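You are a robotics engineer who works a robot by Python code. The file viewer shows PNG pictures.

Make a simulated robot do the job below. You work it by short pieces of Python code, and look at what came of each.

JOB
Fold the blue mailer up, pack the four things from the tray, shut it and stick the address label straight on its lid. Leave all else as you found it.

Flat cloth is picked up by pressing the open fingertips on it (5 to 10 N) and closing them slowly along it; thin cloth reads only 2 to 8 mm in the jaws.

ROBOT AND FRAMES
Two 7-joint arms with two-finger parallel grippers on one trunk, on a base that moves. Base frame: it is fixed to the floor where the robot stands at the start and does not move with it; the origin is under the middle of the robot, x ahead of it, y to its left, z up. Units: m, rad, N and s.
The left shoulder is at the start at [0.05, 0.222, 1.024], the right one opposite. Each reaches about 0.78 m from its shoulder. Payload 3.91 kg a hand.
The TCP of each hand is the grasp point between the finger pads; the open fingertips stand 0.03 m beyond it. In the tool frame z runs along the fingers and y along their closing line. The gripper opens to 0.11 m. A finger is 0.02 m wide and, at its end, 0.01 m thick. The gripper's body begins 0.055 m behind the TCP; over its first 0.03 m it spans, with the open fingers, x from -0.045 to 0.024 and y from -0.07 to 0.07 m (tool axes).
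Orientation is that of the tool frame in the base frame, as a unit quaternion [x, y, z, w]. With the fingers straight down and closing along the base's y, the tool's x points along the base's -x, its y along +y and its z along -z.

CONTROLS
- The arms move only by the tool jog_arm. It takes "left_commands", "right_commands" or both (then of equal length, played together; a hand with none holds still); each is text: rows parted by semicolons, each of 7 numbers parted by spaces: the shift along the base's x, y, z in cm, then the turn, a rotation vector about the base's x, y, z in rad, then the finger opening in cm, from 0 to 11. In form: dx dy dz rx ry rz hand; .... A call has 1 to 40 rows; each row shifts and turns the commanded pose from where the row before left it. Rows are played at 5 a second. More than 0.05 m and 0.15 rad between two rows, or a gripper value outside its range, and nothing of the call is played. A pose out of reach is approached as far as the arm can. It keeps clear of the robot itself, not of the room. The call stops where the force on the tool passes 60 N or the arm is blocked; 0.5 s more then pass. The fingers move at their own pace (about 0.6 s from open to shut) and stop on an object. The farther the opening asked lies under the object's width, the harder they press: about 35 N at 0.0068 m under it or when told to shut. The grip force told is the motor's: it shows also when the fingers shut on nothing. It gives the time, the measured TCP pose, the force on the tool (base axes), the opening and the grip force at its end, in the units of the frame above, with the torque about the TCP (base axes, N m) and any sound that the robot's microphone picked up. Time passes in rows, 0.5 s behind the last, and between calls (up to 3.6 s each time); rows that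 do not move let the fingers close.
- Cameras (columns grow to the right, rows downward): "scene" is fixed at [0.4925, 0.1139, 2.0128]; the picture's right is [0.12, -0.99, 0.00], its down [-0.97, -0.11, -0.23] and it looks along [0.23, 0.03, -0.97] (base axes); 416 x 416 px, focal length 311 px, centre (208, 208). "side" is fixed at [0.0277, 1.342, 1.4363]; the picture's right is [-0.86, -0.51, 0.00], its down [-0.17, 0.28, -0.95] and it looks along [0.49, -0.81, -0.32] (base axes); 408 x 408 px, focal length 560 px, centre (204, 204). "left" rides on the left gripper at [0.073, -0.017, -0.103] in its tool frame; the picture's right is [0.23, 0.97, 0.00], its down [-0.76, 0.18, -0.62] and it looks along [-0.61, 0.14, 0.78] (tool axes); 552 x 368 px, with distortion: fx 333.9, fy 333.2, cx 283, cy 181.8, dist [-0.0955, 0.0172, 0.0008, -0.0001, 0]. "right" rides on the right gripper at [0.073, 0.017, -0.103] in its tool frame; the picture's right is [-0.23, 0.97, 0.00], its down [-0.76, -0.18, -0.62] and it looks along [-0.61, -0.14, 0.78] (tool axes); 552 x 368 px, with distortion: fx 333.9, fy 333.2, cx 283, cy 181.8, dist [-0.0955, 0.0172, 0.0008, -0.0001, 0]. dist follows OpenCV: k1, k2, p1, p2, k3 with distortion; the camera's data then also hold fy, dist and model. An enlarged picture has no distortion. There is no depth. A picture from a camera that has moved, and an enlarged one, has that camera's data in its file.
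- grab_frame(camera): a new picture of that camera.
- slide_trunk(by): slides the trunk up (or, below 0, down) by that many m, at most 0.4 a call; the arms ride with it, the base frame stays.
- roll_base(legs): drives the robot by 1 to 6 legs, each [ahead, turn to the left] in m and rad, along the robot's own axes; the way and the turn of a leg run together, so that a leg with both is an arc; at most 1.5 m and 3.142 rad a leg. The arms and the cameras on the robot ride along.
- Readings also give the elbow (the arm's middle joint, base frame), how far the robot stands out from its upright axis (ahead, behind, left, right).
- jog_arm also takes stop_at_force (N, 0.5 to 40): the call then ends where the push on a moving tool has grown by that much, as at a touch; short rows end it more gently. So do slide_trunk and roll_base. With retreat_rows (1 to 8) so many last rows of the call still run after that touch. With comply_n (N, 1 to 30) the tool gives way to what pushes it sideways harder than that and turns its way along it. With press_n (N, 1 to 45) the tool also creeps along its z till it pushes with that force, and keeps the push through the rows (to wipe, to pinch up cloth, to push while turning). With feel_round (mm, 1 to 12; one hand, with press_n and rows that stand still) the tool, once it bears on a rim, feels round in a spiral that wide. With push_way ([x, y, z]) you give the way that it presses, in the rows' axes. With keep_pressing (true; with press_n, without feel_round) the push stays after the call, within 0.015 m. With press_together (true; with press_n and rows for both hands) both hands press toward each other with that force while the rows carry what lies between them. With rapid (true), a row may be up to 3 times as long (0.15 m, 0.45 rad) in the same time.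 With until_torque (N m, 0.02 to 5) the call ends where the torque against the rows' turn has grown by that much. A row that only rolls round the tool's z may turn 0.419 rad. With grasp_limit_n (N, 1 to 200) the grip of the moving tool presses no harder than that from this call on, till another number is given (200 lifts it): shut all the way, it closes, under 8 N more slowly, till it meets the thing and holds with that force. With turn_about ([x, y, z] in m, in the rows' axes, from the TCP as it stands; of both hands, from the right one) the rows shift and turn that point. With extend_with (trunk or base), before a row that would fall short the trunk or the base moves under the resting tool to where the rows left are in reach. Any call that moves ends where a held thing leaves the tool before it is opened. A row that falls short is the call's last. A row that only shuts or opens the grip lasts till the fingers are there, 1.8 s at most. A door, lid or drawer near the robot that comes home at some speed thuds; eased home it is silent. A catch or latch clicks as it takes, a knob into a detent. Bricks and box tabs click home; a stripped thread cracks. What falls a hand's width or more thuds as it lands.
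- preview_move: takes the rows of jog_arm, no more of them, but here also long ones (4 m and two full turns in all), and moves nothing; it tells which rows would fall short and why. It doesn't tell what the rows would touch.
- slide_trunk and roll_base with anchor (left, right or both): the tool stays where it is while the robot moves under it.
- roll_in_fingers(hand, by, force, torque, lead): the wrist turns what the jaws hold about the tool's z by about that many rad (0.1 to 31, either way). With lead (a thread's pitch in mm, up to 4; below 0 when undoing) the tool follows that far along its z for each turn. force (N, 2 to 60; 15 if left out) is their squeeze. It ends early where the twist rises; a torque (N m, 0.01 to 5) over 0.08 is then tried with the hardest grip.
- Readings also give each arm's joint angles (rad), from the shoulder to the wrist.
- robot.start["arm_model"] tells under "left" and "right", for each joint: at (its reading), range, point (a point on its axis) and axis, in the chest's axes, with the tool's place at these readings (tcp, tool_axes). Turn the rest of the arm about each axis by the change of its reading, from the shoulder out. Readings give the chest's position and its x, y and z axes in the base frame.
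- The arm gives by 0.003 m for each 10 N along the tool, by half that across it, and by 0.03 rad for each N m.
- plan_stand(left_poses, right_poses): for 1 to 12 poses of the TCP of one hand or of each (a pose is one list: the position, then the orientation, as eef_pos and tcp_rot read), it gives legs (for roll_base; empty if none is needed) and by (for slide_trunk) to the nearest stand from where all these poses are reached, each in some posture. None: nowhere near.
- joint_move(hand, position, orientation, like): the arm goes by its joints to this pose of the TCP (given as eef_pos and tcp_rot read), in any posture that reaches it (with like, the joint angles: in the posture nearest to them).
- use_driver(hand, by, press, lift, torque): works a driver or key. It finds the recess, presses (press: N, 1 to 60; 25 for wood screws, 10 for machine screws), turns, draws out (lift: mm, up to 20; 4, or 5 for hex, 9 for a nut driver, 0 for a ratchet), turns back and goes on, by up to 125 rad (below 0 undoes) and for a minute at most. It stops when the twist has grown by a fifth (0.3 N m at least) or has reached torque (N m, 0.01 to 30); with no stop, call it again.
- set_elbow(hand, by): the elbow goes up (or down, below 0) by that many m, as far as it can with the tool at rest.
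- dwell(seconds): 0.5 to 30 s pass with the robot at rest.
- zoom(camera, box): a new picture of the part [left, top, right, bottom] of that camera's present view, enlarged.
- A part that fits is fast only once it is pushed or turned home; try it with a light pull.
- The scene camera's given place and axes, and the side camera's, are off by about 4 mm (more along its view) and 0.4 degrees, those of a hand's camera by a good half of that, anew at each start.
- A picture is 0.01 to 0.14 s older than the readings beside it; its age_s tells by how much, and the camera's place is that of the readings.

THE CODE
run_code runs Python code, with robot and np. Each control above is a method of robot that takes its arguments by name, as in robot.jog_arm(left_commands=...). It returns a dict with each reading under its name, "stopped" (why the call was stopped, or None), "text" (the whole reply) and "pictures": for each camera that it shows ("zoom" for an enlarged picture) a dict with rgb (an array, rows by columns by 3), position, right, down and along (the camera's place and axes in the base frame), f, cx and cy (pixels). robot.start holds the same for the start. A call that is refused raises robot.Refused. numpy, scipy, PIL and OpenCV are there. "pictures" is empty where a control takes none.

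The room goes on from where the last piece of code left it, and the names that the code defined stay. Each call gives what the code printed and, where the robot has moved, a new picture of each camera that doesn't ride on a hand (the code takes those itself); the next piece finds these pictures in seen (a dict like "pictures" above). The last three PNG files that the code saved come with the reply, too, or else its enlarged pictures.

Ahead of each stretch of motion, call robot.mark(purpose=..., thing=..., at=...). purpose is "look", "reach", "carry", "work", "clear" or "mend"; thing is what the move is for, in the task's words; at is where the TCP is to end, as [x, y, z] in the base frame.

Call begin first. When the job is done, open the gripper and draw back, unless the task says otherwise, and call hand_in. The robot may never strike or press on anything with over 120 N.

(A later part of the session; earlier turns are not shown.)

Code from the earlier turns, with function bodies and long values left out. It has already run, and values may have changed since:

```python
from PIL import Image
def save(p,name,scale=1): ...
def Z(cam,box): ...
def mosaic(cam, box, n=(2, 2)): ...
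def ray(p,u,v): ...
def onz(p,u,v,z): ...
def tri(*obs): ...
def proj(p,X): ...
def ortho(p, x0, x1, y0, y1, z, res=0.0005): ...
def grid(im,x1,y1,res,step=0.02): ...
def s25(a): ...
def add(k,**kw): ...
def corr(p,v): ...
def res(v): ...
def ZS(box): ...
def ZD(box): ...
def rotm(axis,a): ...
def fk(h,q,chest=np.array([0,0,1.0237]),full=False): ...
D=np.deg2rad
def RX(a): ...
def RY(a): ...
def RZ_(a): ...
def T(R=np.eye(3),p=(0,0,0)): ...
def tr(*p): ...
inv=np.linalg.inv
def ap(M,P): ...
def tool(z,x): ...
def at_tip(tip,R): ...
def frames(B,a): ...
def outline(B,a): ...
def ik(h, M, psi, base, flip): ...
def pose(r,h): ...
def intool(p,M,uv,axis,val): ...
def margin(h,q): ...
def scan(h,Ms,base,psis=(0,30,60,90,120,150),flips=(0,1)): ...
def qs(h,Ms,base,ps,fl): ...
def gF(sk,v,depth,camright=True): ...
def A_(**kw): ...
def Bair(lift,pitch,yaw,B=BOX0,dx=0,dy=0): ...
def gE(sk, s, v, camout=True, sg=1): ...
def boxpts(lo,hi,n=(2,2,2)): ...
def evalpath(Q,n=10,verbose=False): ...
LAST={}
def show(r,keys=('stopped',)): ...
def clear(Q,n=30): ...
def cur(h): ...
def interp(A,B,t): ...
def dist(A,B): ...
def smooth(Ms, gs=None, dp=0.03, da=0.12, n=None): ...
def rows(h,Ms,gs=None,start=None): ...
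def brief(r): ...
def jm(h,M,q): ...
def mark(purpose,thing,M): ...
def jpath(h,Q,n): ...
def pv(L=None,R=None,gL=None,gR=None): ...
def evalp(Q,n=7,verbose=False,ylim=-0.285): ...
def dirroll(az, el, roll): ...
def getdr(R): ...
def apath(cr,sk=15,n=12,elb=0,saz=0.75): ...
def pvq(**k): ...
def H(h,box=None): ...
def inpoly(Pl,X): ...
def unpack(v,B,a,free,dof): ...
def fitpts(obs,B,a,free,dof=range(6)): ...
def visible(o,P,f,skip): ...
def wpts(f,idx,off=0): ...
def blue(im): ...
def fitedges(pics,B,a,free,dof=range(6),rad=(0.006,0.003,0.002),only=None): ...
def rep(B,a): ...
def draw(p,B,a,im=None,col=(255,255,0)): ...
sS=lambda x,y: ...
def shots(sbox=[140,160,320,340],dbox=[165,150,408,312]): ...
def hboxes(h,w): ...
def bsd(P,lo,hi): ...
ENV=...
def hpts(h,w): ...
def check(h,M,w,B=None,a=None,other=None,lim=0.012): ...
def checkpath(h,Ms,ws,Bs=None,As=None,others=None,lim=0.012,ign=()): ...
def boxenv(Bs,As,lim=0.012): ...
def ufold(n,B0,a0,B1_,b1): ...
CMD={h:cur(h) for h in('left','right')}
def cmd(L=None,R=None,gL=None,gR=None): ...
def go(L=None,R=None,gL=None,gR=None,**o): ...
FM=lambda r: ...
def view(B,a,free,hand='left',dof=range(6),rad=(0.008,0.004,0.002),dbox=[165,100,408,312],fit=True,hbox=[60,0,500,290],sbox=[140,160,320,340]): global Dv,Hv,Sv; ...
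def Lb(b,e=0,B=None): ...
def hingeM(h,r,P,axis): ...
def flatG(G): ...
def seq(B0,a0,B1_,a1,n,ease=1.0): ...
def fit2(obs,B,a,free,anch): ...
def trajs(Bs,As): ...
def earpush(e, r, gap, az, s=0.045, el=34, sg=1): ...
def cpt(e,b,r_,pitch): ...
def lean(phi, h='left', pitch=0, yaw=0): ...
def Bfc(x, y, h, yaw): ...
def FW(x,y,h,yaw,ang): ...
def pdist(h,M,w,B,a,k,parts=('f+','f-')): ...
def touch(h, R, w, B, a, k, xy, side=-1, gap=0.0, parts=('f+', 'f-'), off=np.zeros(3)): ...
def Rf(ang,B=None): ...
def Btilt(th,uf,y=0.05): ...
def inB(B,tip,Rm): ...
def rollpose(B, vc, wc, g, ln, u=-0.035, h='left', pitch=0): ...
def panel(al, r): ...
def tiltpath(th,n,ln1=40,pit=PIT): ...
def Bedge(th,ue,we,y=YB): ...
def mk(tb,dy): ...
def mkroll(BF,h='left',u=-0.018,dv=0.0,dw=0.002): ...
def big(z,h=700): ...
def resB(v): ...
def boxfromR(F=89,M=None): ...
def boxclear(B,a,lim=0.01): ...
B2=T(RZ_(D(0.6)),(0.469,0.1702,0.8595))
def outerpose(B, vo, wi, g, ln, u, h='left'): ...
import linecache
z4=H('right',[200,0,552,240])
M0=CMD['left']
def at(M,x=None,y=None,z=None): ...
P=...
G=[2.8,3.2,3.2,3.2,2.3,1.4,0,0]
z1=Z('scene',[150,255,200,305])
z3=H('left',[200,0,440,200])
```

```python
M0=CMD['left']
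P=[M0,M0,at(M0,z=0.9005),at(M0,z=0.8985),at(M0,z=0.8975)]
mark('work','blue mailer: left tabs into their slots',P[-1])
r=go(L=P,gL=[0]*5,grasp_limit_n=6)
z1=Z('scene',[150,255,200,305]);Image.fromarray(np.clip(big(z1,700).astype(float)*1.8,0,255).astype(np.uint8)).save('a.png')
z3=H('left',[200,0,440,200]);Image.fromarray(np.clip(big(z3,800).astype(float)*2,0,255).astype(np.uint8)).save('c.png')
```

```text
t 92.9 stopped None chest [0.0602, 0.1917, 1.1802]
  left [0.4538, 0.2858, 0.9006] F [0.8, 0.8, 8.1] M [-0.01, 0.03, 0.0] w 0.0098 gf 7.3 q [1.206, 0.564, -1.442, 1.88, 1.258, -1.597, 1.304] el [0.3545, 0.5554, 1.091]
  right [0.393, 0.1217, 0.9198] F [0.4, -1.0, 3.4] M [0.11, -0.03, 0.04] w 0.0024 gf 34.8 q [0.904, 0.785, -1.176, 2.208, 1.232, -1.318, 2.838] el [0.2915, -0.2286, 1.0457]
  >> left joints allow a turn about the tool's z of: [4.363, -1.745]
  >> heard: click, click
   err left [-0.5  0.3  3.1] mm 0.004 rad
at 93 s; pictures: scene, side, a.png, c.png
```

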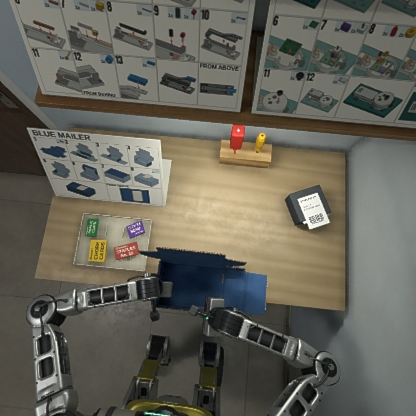

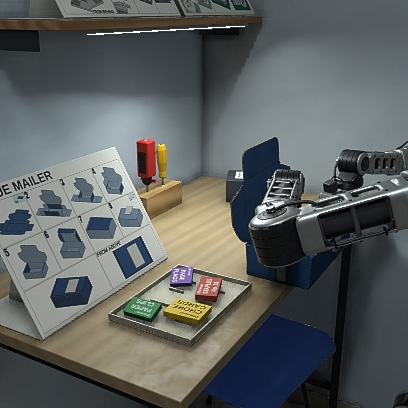

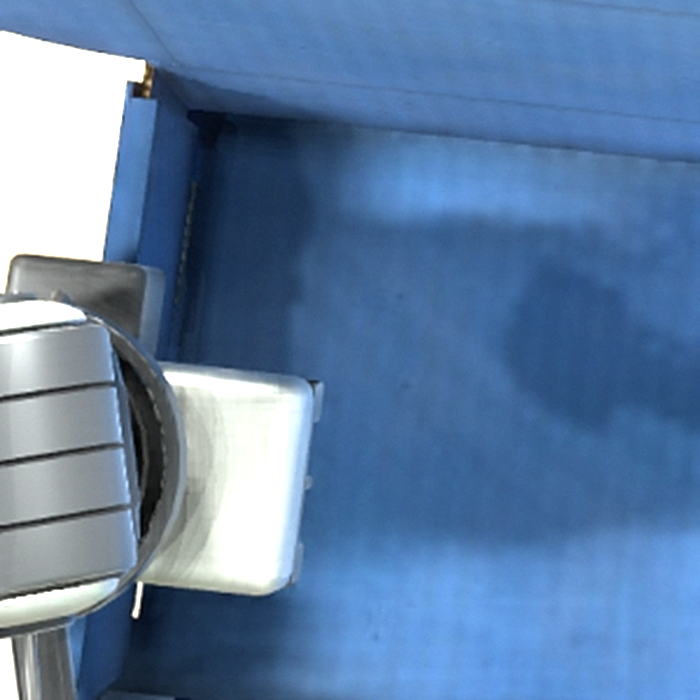

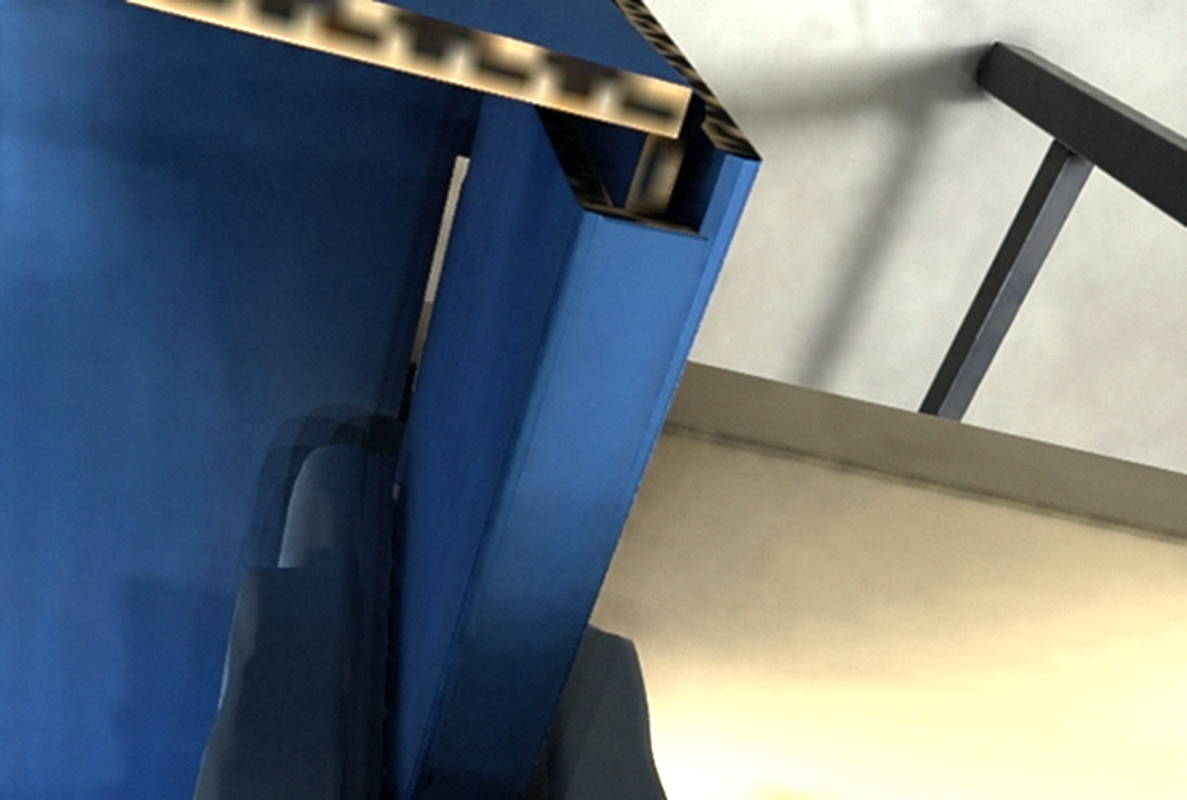

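```python
ks=sorted([k for k in linecache.cache if str(k).startswith('code')],key=lambda k:int(k[4:]))
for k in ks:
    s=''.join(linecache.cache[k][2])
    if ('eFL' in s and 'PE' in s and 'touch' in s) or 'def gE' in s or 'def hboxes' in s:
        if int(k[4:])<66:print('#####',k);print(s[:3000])
Bv,av=view(B2@tr(0,0.003,0.0015),A_(F=88,B=86,eBL=90,eFL=90,oL=90,bL=90,iL=90),['B','F'],rad=(0.004,0.003,0.002),dbox=[190,120,408,338],sbox=[120,180,300,360],hbox=[0,0,552,368])
```

```text
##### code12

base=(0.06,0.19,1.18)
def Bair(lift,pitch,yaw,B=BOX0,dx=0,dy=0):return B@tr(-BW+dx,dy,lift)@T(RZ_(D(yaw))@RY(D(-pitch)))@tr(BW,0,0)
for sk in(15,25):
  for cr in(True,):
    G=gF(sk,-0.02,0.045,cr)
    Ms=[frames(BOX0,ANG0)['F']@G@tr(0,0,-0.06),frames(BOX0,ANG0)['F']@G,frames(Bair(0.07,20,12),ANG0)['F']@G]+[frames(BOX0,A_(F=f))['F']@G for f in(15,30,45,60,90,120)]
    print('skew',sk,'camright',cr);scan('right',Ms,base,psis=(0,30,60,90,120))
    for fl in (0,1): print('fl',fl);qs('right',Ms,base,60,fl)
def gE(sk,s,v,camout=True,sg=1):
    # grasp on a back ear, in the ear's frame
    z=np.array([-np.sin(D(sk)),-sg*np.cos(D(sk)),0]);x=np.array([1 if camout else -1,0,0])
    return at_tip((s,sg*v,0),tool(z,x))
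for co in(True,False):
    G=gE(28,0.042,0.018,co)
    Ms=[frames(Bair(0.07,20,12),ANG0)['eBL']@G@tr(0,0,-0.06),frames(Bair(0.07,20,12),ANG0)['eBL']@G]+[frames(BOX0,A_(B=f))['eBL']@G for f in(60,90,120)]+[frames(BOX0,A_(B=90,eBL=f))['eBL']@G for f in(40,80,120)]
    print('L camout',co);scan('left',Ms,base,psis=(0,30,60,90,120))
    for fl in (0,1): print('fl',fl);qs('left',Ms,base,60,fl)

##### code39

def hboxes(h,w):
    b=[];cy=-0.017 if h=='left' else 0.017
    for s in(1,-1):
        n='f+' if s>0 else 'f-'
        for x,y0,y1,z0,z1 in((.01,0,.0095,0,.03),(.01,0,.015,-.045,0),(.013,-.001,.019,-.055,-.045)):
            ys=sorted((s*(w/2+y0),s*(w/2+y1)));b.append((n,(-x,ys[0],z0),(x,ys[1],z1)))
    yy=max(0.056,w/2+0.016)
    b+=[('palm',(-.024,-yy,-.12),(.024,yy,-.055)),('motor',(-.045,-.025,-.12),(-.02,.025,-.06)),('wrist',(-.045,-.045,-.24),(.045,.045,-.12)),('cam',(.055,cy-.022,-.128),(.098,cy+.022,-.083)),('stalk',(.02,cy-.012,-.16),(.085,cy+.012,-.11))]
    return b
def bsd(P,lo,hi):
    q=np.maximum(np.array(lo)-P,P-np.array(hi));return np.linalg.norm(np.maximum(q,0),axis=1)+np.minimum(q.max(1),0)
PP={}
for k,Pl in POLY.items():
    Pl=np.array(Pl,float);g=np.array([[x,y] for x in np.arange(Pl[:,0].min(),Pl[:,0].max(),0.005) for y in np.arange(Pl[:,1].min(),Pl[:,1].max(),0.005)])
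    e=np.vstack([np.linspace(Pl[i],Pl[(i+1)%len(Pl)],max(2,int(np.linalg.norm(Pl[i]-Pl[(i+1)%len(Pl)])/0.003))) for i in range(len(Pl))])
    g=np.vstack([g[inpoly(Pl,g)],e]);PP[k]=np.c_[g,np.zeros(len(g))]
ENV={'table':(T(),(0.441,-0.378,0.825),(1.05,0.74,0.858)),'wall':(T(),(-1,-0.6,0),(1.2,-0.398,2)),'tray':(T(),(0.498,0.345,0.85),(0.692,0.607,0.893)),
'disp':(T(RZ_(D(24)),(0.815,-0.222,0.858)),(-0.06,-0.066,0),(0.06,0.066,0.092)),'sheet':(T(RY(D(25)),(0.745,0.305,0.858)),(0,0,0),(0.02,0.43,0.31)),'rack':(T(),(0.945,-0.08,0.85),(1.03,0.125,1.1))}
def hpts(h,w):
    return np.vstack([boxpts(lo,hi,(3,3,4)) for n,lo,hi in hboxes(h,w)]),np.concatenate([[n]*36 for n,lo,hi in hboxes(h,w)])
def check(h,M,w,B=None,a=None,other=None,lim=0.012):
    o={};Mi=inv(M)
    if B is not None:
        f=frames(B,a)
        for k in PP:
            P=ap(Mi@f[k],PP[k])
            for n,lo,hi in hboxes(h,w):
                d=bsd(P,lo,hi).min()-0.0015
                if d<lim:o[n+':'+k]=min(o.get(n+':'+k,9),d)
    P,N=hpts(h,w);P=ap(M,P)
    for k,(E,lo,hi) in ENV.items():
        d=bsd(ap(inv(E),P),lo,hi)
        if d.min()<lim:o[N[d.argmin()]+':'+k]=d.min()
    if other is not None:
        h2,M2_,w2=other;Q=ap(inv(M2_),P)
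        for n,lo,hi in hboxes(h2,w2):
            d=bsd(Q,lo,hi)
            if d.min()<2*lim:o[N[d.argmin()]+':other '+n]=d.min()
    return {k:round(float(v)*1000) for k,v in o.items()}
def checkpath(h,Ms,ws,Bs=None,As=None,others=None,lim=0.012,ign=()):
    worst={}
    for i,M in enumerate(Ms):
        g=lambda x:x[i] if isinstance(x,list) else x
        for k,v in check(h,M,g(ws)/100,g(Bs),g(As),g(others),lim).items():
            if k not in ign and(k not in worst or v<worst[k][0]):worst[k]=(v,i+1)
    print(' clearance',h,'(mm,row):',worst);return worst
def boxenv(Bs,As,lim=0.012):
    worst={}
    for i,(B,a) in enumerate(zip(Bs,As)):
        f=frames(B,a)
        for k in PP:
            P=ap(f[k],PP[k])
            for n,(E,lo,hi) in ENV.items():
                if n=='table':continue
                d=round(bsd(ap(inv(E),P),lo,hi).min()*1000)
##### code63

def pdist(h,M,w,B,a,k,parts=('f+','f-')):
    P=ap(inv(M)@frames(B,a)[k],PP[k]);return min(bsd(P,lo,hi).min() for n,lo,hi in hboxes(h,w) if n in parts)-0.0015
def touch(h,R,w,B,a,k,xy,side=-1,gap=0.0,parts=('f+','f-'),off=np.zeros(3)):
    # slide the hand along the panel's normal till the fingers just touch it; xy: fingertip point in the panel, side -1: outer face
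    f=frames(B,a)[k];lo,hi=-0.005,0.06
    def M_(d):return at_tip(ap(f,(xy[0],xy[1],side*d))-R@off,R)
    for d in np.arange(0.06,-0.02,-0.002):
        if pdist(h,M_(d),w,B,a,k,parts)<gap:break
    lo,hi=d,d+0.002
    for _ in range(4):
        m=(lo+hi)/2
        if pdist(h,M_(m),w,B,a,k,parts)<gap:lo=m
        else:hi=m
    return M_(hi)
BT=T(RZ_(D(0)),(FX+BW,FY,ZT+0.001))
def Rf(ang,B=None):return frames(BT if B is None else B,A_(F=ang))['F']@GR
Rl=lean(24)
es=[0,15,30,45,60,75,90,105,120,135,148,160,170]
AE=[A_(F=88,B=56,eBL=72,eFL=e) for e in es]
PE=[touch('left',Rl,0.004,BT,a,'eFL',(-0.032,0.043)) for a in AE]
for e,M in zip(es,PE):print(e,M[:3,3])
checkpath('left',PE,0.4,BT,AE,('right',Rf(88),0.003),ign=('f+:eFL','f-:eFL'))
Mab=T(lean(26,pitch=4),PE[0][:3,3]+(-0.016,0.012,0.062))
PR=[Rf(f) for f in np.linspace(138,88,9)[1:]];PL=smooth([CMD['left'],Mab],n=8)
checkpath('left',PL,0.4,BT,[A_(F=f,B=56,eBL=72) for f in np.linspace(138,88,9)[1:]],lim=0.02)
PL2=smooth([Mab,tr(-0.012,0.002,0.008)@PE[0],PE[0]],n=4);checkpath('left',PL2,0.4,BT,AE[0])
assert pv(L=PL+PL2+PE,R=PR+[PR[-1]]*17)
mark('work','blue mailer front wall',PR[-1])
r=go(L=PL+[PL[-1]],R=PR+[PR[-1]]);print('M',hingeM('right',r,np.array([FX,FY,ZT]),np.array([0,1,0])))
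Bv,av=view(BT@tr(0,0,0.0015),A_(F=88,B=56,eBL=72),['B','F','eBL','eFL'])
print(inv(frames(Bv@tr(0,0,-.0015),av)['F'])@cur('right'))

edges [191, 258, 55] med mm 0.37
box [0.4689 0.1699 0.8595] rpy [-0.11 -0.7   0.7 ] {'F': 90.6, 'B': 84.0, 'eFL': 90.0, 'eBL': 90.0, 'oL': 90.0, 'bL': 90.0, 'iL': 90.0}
at 93 s; pictures: a.png, b.png
```

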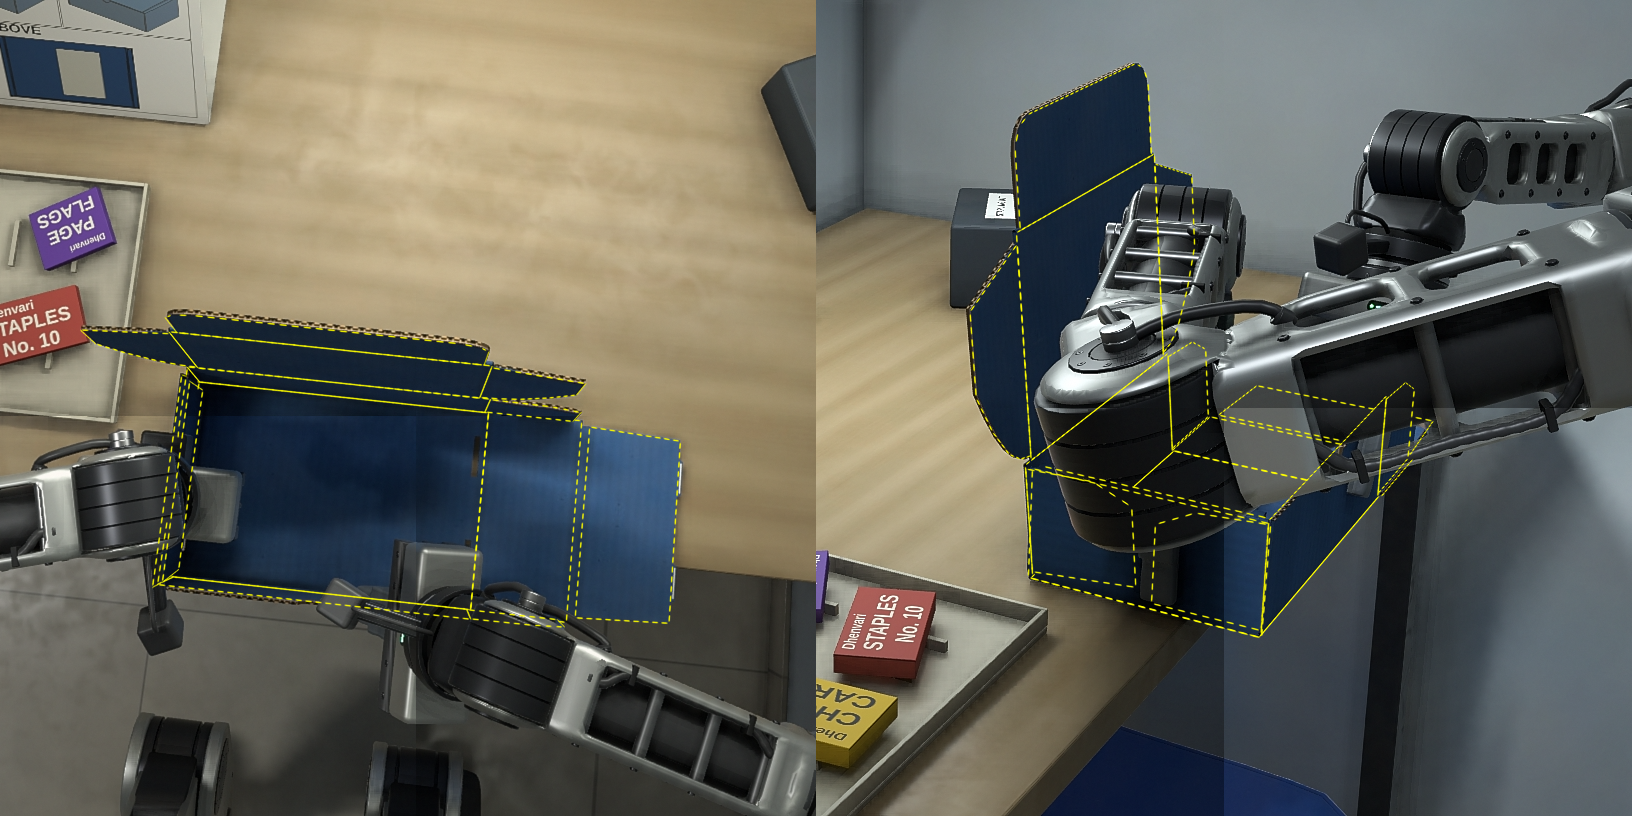

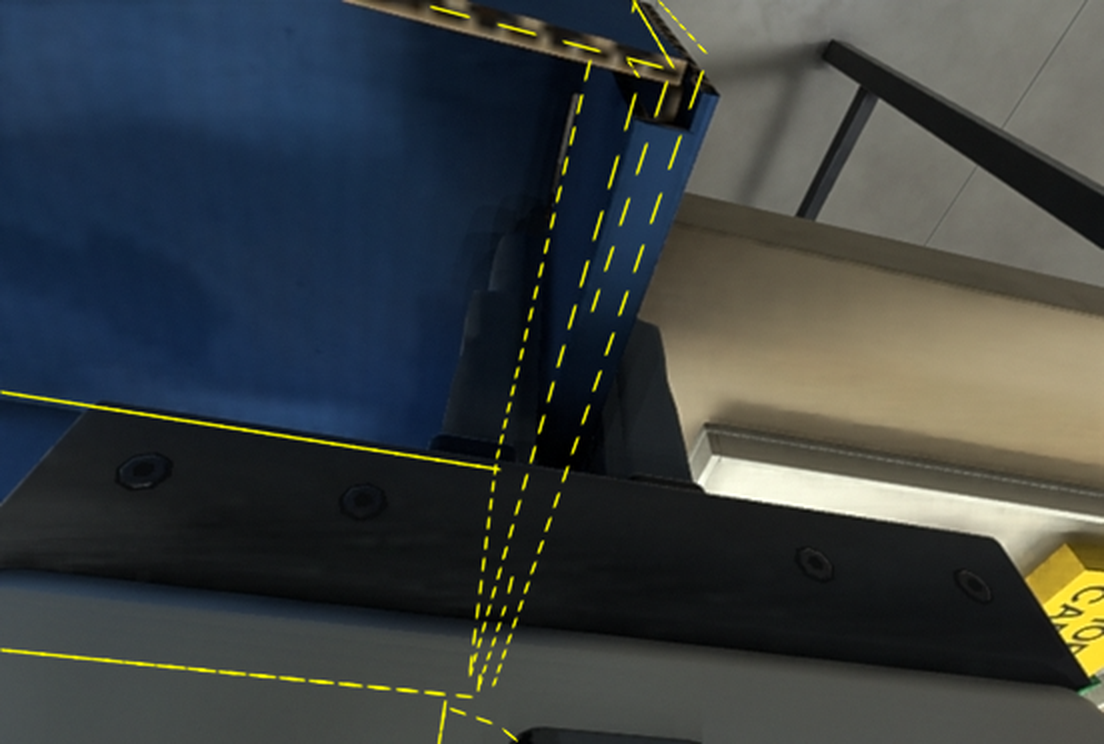

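```python
B2=T(RZ_(D(0.7)),(0.469,0.1712,0.8595))
AL=dict(eBL=90,eFL=90,oL=90,bL=90,iL=90)
def AA(**k):
    d=dict(AL);d.update(F=86,B=85);d.update(k);return A_(**d)
Lh=('left',CMD['left'],0.0095)
RB=B2[:3,:3]
es=[0,14,30,46,62,78,94,110,126,142,157,171]
AE=[AA(F=90-5*min(1,e/120),eFR=e) for e in es]
PE=[touch('right',RB@lean(24,'right'),0.004,B2,a,'eFR',(-0.034,-0.048+0.005*min(1,e/90))) for a,e in zip(AE,es)]
checkpath('right',PE,0.4,B2,AE,Lh,ign=('f+:eFR','f-:eFR'))
M0=CMD['right'];Mup=M0@tr(0,0,-0.066)
Mab=T(RB@lean(25,'right'),PE[0][:3,3]+(-0.022,-0.012,0.045))
Mmid=smooth([Mup,Mab],n=2)[0];Mmid[2,3]+=0.018
P0,G0=smooth([M0,M0@tr(0,0,-0.035),Mup,Mmid,Mab,tr(-0.016,-0.002,0.008)@PE[0]],[1.6,1.6,1.6,1.0,0.4,0.4],dp=0.03,da=0.14)
print(len(P0));checkpath('right',P0,G0,B2,AA(F=85),Lh)
# back ear
eb=[0,14,30,46,62,78,94,110,126,142,157,171]
AB=[AA(B=90-6*min(1,e/120),eFR=87,eBR=e) for e in eb]
lnb=[np.interp(e,[0,35,110,171],[50,48,28,24]) for e in eb];ptb=[np.interp(e,[0,20,110,171],[0,0,-16,-22]) for e in eb]
PB=[touch('right',RB@RY(D(p))@lean(l,'right'),0.004,B2,a,'eBR',(0.034,-0.047+0.004*min(1,e/90))) for a,e,l,p in zip(AB,eb,lnb,ptb)]
checkpath('right',PB,0.4,B2,AB,Lh,ign=('f+:eBR','f-:eBR'),lim=0.02)
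for M in PE+PB:print(ap(inv(B2),ap(M,(0,0,0.03))))
K=[PE[-1],inB(B2,(-0.02,-0.105,0.038),lean(28,'right')),inB(B2,(0.025,-0.17,0.038),lean(38,'right')),inB(B2,(0.07,-0.205,0.038),lean(47,'right')),inB(B2,(0.104,-0.192,0.036),lean(50,'right')),inB(B2,(0.103,-0.166,0.035),lean(50,'right'))]
P1=smooth(K,dp=0.032,da=0.14);print(len(P1))
checkpath('right',P1,0.4,B2,AA(eFR=87),Lh,lim=0.02)
allP=P0+PE;print(len(allP),len(P1+PB))
pv(R=allP,gR=G0+[0.4]*len(PE))
sv=CMD['right'];print(max(dist(a_,b_)[1] for a_,b_ in zip(allP[:-1],allP[1:])))
pv(R=[P0[3],P0[8],P0[-1],PE[5],PE[-1]]+P1+PB,gR=[0.4]*(5+len(P1+PB)))
```

```text
clearance right (mm,row): {'f+:F': (8, 12), 'f-:F': (7, 12)}
15
 clearance right (mm,row): {'f+:F': (9, 1), 'f-:F': (3, 1), 'f+:eFR': (10, 15), 'f-:eFR': (11, 15)}
 clearance right (mm,row): {'palm:wR': (11, 4), 'motor:wR': (10, 12), 'f+:B': (7, 12), 'f-:B': (4, 12), 'motor:lid': (15, 12)}
[-0.0856 -0.1608  0.034 ]
[-0.0754 -0.1617  0.034 ]
[-0.0645 -0.1604  0.0342]
[-0.0522 -0.1544  0.0347]
[-0.0431 -0.1466  0.0354]
[-0.0359 -0.134   0.0362]
[-0.0327 -0.1219  0.0369]
[-0.0318 -0.1109  0.0375]
[-0.0345 -0.0983  0.0376]
[-0.039  -0.088   0.0372]
[-0.0473 -0.0787  0.0365]
[-0.0583 -0.0722  0.0355]
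[ 0.0856 -0.1598  0.034 ]
[ 0.0754 -0.1609  0.034 ]
[ 0.0642 -0.1593  0.0343]
[ 0.0526 -0.1539  0.0349]
[ 0.0428 -0.1448  0.0357]
[ 0.0364 -0.1338  0.0366]
[ 0.0333 -0.121   0.0375]
[ 0.0324 -0.1108  0.0382]
[ 0.0348 -0.0988  0.0383]
[ 0.0421 -0.0861  0.0375]
[ 0.0502 -0.0778  0.0367]
[ 0.0607 -0.072   0.0356]
8
 clearance right (mm,row): {'f+:eFR': (-6, 2), 'f-:eFR': (-6, 1), 'f+:eBR': (12, 8), 'f-:eBR': (13, 8)}
27 20
preview: every row is in reach
0.13654276434818752
preview: every row is in reach
at 93 s; pictures: scene, side
```

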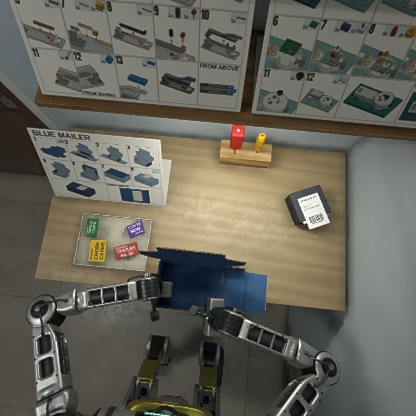

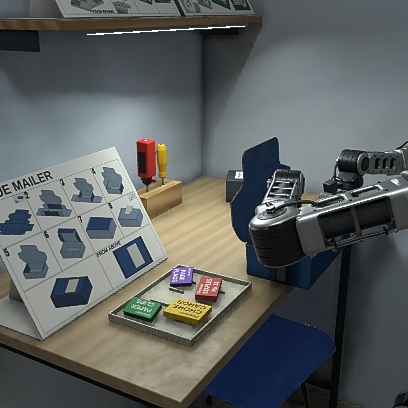

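```python
allP=[CMD['right']]+P0+PE;GG=[1.6]+G0+[0.4]*len(PE);n=len(allP)
mark('work','blue mailer: front right ear',PE[-1])
r=go(L=[CMD['left']]*n,R=allP,gL=[0]*n,gR=GG,grasp_limit_n=200)
Bv,av=view(B2@tr(0,0,0.0015),AA(F=85,B=84,eFR=171),['B','F','eFR'],hand='right',rad=(0.004,0.003,0.002),dbox=[190,120,408,338],sbox=[120,180,300,360],hbox=[0,0,552,368])
```

```text
t 99.2 stopped None chest [0.0606, 0.1916, 1.18]
  left [0.4538, 0.2855, 0.9004] F [1.5, 0.2, 10.2] M [0.0, 0.06, -0.14] w 0.0089 gf 34.7 q [1.206, 0.565, -1.44, 1.88, 1.262, -1.595, 1.299] el [0.3558, 0.5576, 1.0878]
  right [0.4128, 0.0877, 0.9232] F [1.0, -0.9, 0.0] M [0.0, -0.01, -0.02] w 0.0044 gf 0.2 q [0.897, 0.855, -1.11, 2.142, 1.342, -1.347, 1.134] el [0.281, -0.2421, 1.0581]
  >> left joints allow a turn about the tool's z of: [4.363, -1.745]
  >> right joints allow a turn about the tool's z of: [1.92, -4.189]
   err left [-0.5  0.   2.9] mm 0.006 rad
   err right [1.1 1.6 0.8] mm 0.005 rad
edges [164, 255, 90] med mm 0.29
box [0.4691 0.1697 0.8595] rpy [-0.08 -0.85  0.61] {'F': 87.8, 'B': 83.8, 'eFL': 90.0, 'eFR': 173.3, 'eBL': 90.0, 'oL': 90.0, 'bL': 90.0, 'iL': 90.0}
at 99 s; pictures: scene, side, a.png, b.png
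```

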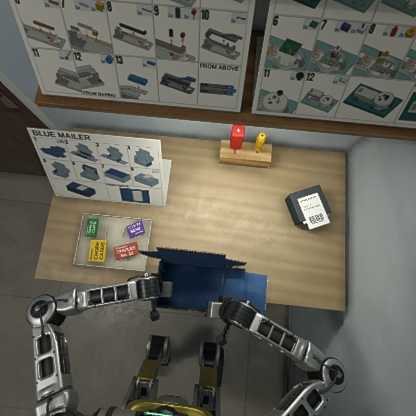

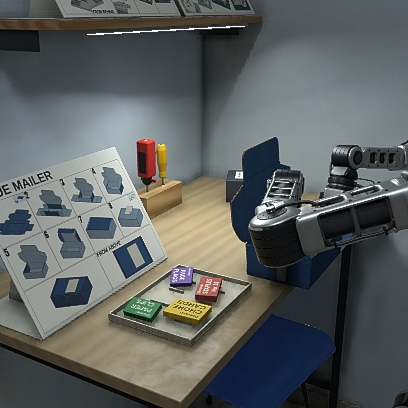

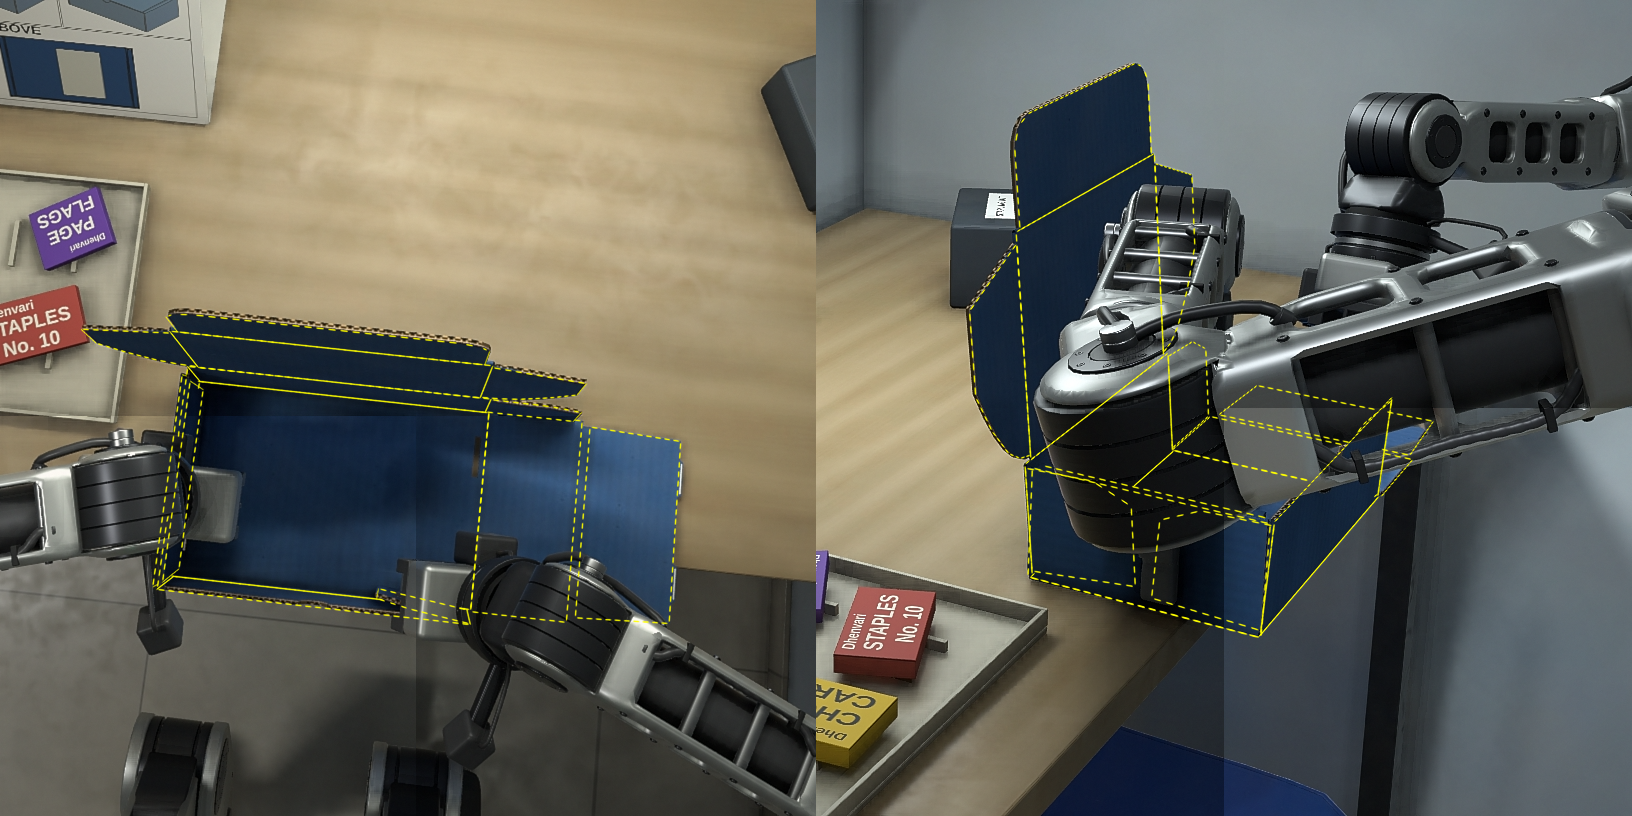

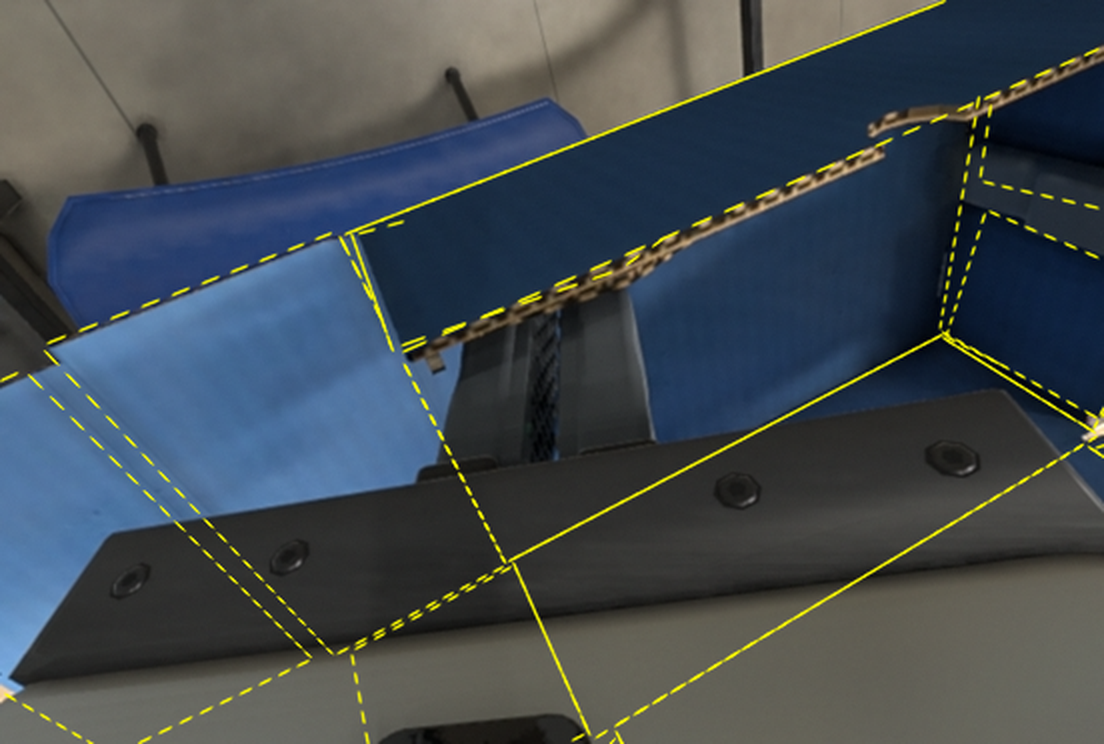

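```python
allP=P1+PB;n=len(allP)
print(max(dist(a_,b_)[1] for a_,b_ in zip([CMD['right']]+allP[:-1],allP)))
assert pv(R=allP,gR=[0.4]*n)
mark('work','blue mailer: back right ear',PB[-1])
r=go(R=allP,gR=[0.4]*n)
Bv,av=view(B2@tr(0,0,0.0015),AA(F=87,B=84,eFR=88,eBR=171),['B','F','eFR','eBR'],hand='right',rad=(0.004,0.003,0.002),dbox=[190,120,408,338],sbox=[120,180,300,360],hbox=[0,0,552,368])
```

```text
0.08949229005727162
preview: every row is in reach
t 104.1 stopped None chest [0.0592, 0.1914, 1.1805]
  left [0.4537, 0.2854, 0.9004] F [-0.5, 1.1, 8.9] M [0.04, 0.03, 0.08] w 0.0089 gf 34.8 q [1.206, 0.564, -1.44, 1.878, 1.262, -1.597, 1.304] el [0.3594, 0.5562, 1.0896]
  right [0.5203, 0.0905, 0.9197] F [-0.4, -0.3, 0.3] M [0.0, 0.05, 0.0] w 0.0044 gf 0.1 q [0.916, 0.775, -1.11, 1.948, 1.049, -1.148, 0.958] el [0.297, -0.2264, 1.0486]
  >> right joints allow a turn about the tool's z of: [2.793, -4.189]
   err right [-0.1  2.8 -0.8] mm 0.004 rad
edges [244, 259, 43] med mm 0.38
box [0.4693 0.1699 0.8597] rpy [-0.12 -0.89  0.83] {'F': 90.7, 'B': 83.7, 'eFL': 90.0, 'eFR': 85.8, 'eBL': 90.0, 'eBR': 169.8, 'oL': 90.0, 'bL': 90.0, 'iL': 90.0}
at 104 s; pictures: scene, side, a.png, b.png
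```

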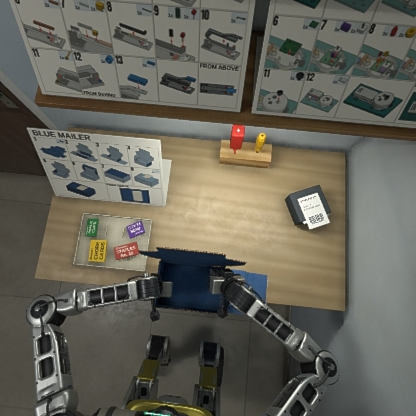

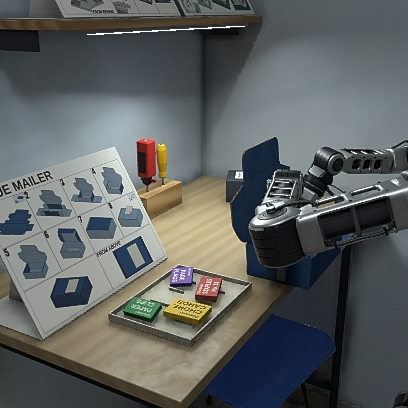

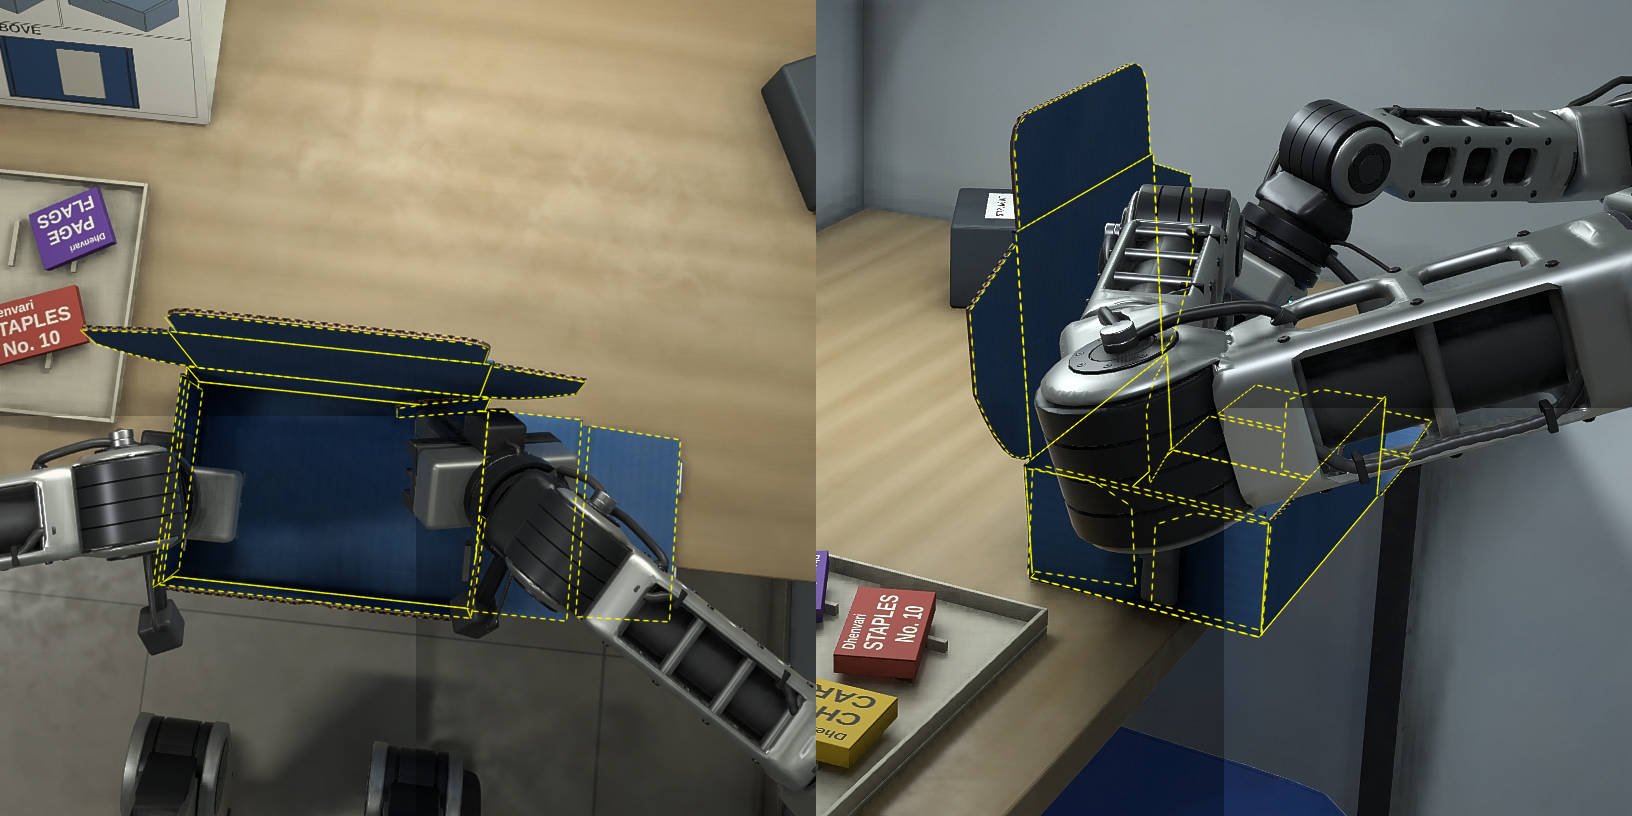

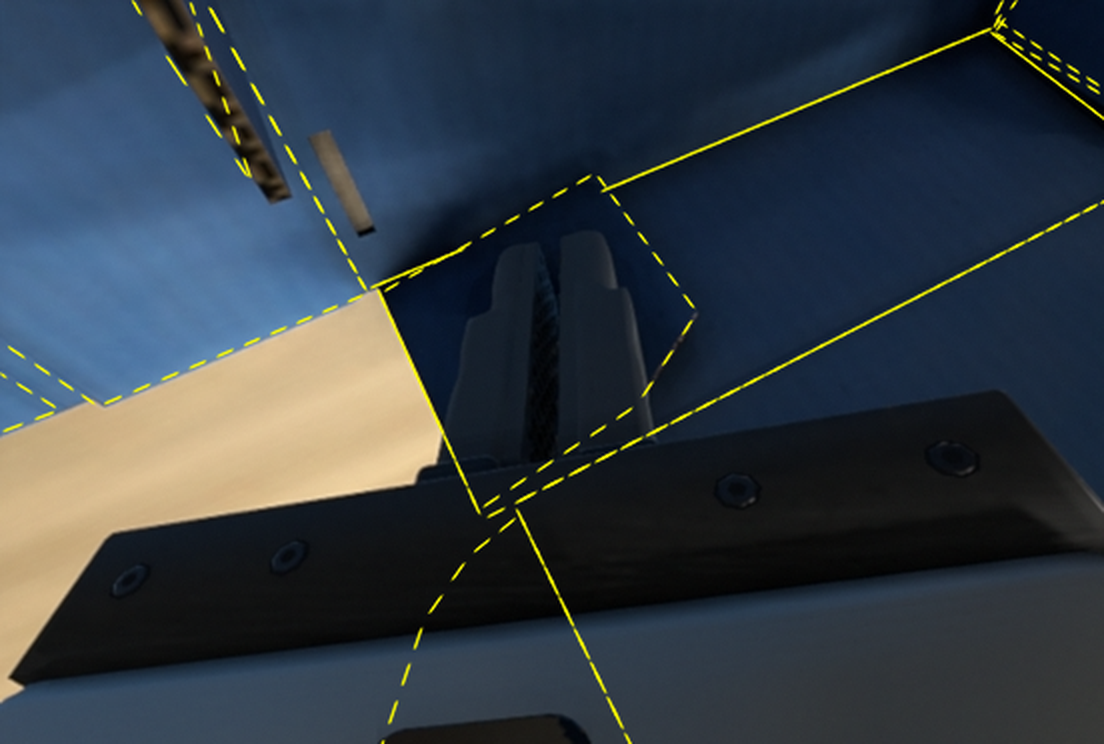

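```python
B2=T(RZ_(D(0.75)),(0.469,0.1708,0.8595));RB=B2[:3,:3]
angs=[1,10,20,30,40,50,60,69,77,83,88]
gs=[0.004]*4+list(np.linspace(0.004,0.06,8)[1:])
PO=[];AO=[]
for k,(o,g) in enumerate(zip(angs,gs)):
    t=min(1,o/50);ln=48-8*o/88
    aa=AA(F=88,B=84,eBR=88,eFR=88,oR=o);AO.append(aa)
    PO.append(touch('right',RB@lean(ln,'right'),g,B2,aa,'iR',(-0.06+0.042*min(1,max(0,o-8)/70),-(0.060-0.017*t)),off=np.array([0,(g-0.004)/2,0])))
GO=[round(g*100,2) for g in gs]
K=[CMD['right'],inB(B2,(0.038,-0.098,0.038),RY(D(-17))@lean(27,'right')),inB(B2,(0.026,-0.14,0.04),RY(D(-10))@lean(33,'right')),inB(B2,(-0.01,-0.22,0.04),RY(D(-3))@lean(42,'right')),inB(B2,(-0.05,-0.282,0.025),lean(47,'right')),inB(B2,(-0.061,-0.289,-0.008),lean(48,'right')),inB(B2,(-0.061,-0.278,-0.031),lean(48,'right'))]
P1=smooth(K,dp=0.033,da=0.14);print(len(P1))
for M in P1+PO:print(ap(inv(B2),ap(M,(0,0,0.03))),ap(M,(0,0,-0.27)))
ENV['table']=(T(RZ_(D(0.97)),(0.4428,0.05,0)),(0,-0.428,0.825),(0.61,0.69,0.858))
checkpath('right',P1,0.4,B2,AO[0]|{'oR':0},Lh,lim=0.015)
checkpath('right',PO,GO,B2,AO,Lh,lim=0.015)
allP=P1+PO;GG=[0.4]*len(P1)+GO
print([np.round(dist(a_,b_),3).tolist() for a_,b_ in zip([CMD['right']]+allP[:-1],allP)])
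ok=pv(R=allP,gR=GG)
```

```text
10
[ 0.0395 -0.095   0.0378] [ 0.4307 -0.0594  1.1529]
[ 0.0307 -0.1227  0.0393] [ 0.4458 -0.1049  1.1506]
[ 0.0223 -0.1513  0.0402] [ 0.4563 -0.1495  1.1446]
[ 0.0108 -0.1792  0.0404] [ 0.4565 -0.1905  1.1369]
[-0.0027 -0.2064  0.0402] [ 0.4544 -0.2303  1.1275]
[-0.0173 -0.2336  0.0391] [ 0.4481 -0.2676  1.1179]
[-0.0347 -0.263   0.0341] [ 0.4359 -0.3048  1.1058]
[-0.0499 -0.2819  0.0251] [ 0.4256 -0.3311  1.0892]
[-0.0606 -0.2888 -0.0028] [ 0.4151 -0.3412  1.058 ]
[-0.061 -0.278 -0.031] [ 0.4146 -0.3309  1.0292]
[-0.06   -0.2557 -0.0322] [ 0.4153 -0.3083  1.0284]
[-0.0588 -0.2555 -0.0071] [ 0.4164 -0.3051  1.0566]
[-0.0528 -0.2483  0.0245] [ 0.4223 -0.2946  1.0918]
[-0.0468 -0.2375  0.0482] [ 0.4281 -0.2804  1.1188]
[-0.0408 -0.2253  0.0663] [ 0.4339 -0.2648  1.1403]
[-0.0348 -0.2103  0.0802] [ 0.4397 -0.2463  1.1575]
[-0.0288 -0.1969  0.0918] [ 0.4454 -0.2293  1.1724]
[-0.0234 -0.1829  0.0996] [ 0.4506 -0.2121  1.183 ]
[-0.0186 -0.1686  0.1041] [ 0.4552 -0.1948  1.19  ]
[-0.018  -0.1592  0.105 ] [ 0.4556 -0.1832  1.1927]
[-0.018  -0.1517  0.1043] [ 0.4555 -0.1739  1.1936]
 clearance right (mm,row): {'f+:eBR': (-2, 2), 'f-:eBR': (-5, 1), 'f+:iR': (14, 9), 'palm:table': (10, 10)}
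 clearance right (mm,row): {'f+:iR': (0, 1), 'palm:table': (9, 1), 'f-:iR': (14, 3)}
[[0.031, 0.091], [0.03, 0.107], [0.031, 0.092], [0.031, 0.068], [0.031, 0.068], [0.032, 0.055], [0.035, 0.041], [0.026, 0.041], [0.031, 0.015], [0.03, 0.003], [0.022, 0.002], [0.025, 0.014], [0.033, 0.016], [0.027, 0.016], [0.023, 0.016], [0.022, 0.016], [0.019, 0.016], [0.017, 0.014], [0.016, 0.013], [0.01, 0.01], [0.008, 0.008]]
preview: every row is in reach
at 104 s; pictures: scene, side
```

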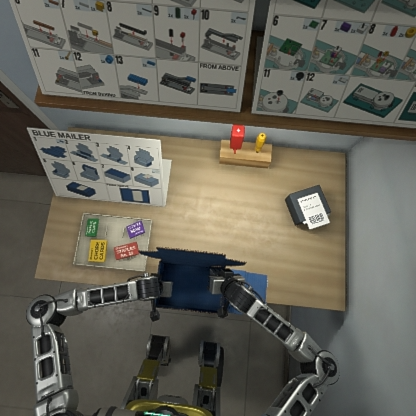

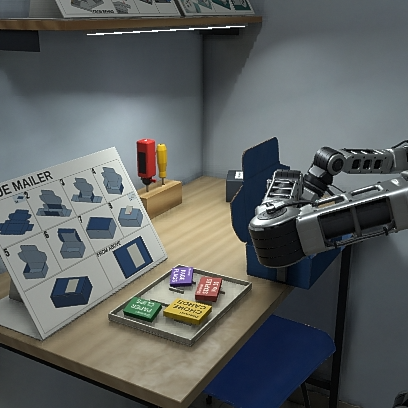

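```python
am=robot.start['arm_model']['right']
try:
    print([ (k,v) for k,v in am.items() if k in('tcp',)], np.linalg.norm(np.array(am['tcp'])-np.array(am['joints'][5]['point'])))
except Exception as e:print(am.keys() if hasattr(am,'keys') else type(am),e)
PO=[];AO=[]
for k,(o,g) in enumerate(zip(angs,gs)):
    t=min(1,o/50);ln=np.interp(o,[0,30,88],[44,46,40])
    aa=AA(F=88,B=84,eBR=88,eFR=88,oR=o);AO.append(aa)
    PO.append(touch('right',RB@lean(ln,'right'),g,B2,aa,'iR',(-0.06+0.042*min(1,max(0,o-8)/70),-(0.061-0.018*t)),off=np.array([0,(g-0.004)/2,0])))
K=[CMD['right'],inB(B2,(0.038,-0.098,0.038),RY(D(-17))@lean(27,'right')),inB(B2,(0.026,-0.14,0.04),RY(D(-10))@lean(32,'right')),inB(B2,(-0.01,-0.22,0.04),RY(D(-3))@lean(38,'right')),inB(B2,(-0.05,-0.282,0.025),lean(41,'right')),inB(B2,(-0.061,-0.289,-0.008),lean(42,'right')),inB(B2,(-0.061,-0.278,-0.033),lean(43,'right'))]
P1=smooth(K,dp=0.033,da=0.14)
allP=P1+PO;GG=[0.4]*len(P1)+GO
print(min(ap(M,(0,0,-0.27))[1] for M in allP),ap(inv(B2),ap(PO[0],(0,0,0.03))))
w1=checkpath('right',P1,0.4,B2,AO[0]|{'oR':0},Lh,lim=0.015,ign=('f+:eBR','f-:eBR'))
w2=checkpath('right',PO,GO,B2,AO,Lh,lim=0.015,ign=('f+:iR',))
assert all(v[0]>=6 for v in list(w1.values())+list(w2.values()))
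assert pv(R=allP,gR=GG)
mark('work','blue mailer: right outer wall',PO[-1])
r=go(R=allP,gR=GG)
Bv,av=view(B2@tr(0,0,0.0015),AA(F=87,B=84,eFR=88,eBR=88,oR=88),['B','F','oR'],hand='right',rad=(0.004,0.003,0.002),dbox=[190,120,408,338],sbox=[120,180,300,360],hbox=[0,0,552,368])
z1=Z('scene',[200,255,255,320]);Image.fromarray(np.clip(big(z1,900).astype(float)*1.6,0,255).astype(np.uint8)).save('c.png')
```

```text
dict_keys(['at', 'range', 'point', 'axis', 'slides', 'tcp', 'tool_axes']) 'joints'
-0.31928329761044205 [-0.06   -0.2568 -0.0343]
 clearance right (mm,row): {'f+:iR': (12, 9), 'palm:table': (10, 10)}
 clearance right (mm,row): {'palm:table': (9, 1), 'f-:iR': (14, 3)}
preview: every row is in reach
t 108.9 stopped None chest [0.0602, 0.1917, 1.1795]
  left [0.454, 0.2855, 0.9004] F [0.1, 0.8, 9.2] M [0.02, 0.08, 0.12] w 0.0089 gf 35.1 q [1.208, 0.564, -1.438, 1.88, 1.264, -1.599, 1.306] el [0.3559, 0.5558, 1.0866]
  right [0.4529, -0.0, 0.9852] F [0.0, -1.4, 0.3] M [0.0, 0.0, 0.04] w 0.0591 gf 0.2 q [0.88, 1.143, -0.904, 1.965, 1.873, -1.241, 0.642] el [0.2254, -0.2937, 1.1008]
  >> right joints allow a turn about the tool's z of: [2.443, -3.665]
   err right [-0.3  0.4 -1.6] mm 0.005 rad
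edges [250, 259, 94] med mm 0.47
box [0.4701 0.1704 0.8601] rpy [-0.12 -0.71  1.27] {'F': 88.1, 'B': 83.9, 'eFL': 90.0, 'eFR': 88.0, 'eBL': 90.0, 'eBR': 88.0, 'oL': 90.0, 'oR': 87.1, 'bL': 90.0, 'iL': 90.0}
at 109 s; pictures: scene, side, a.png, b.png, c.png
```

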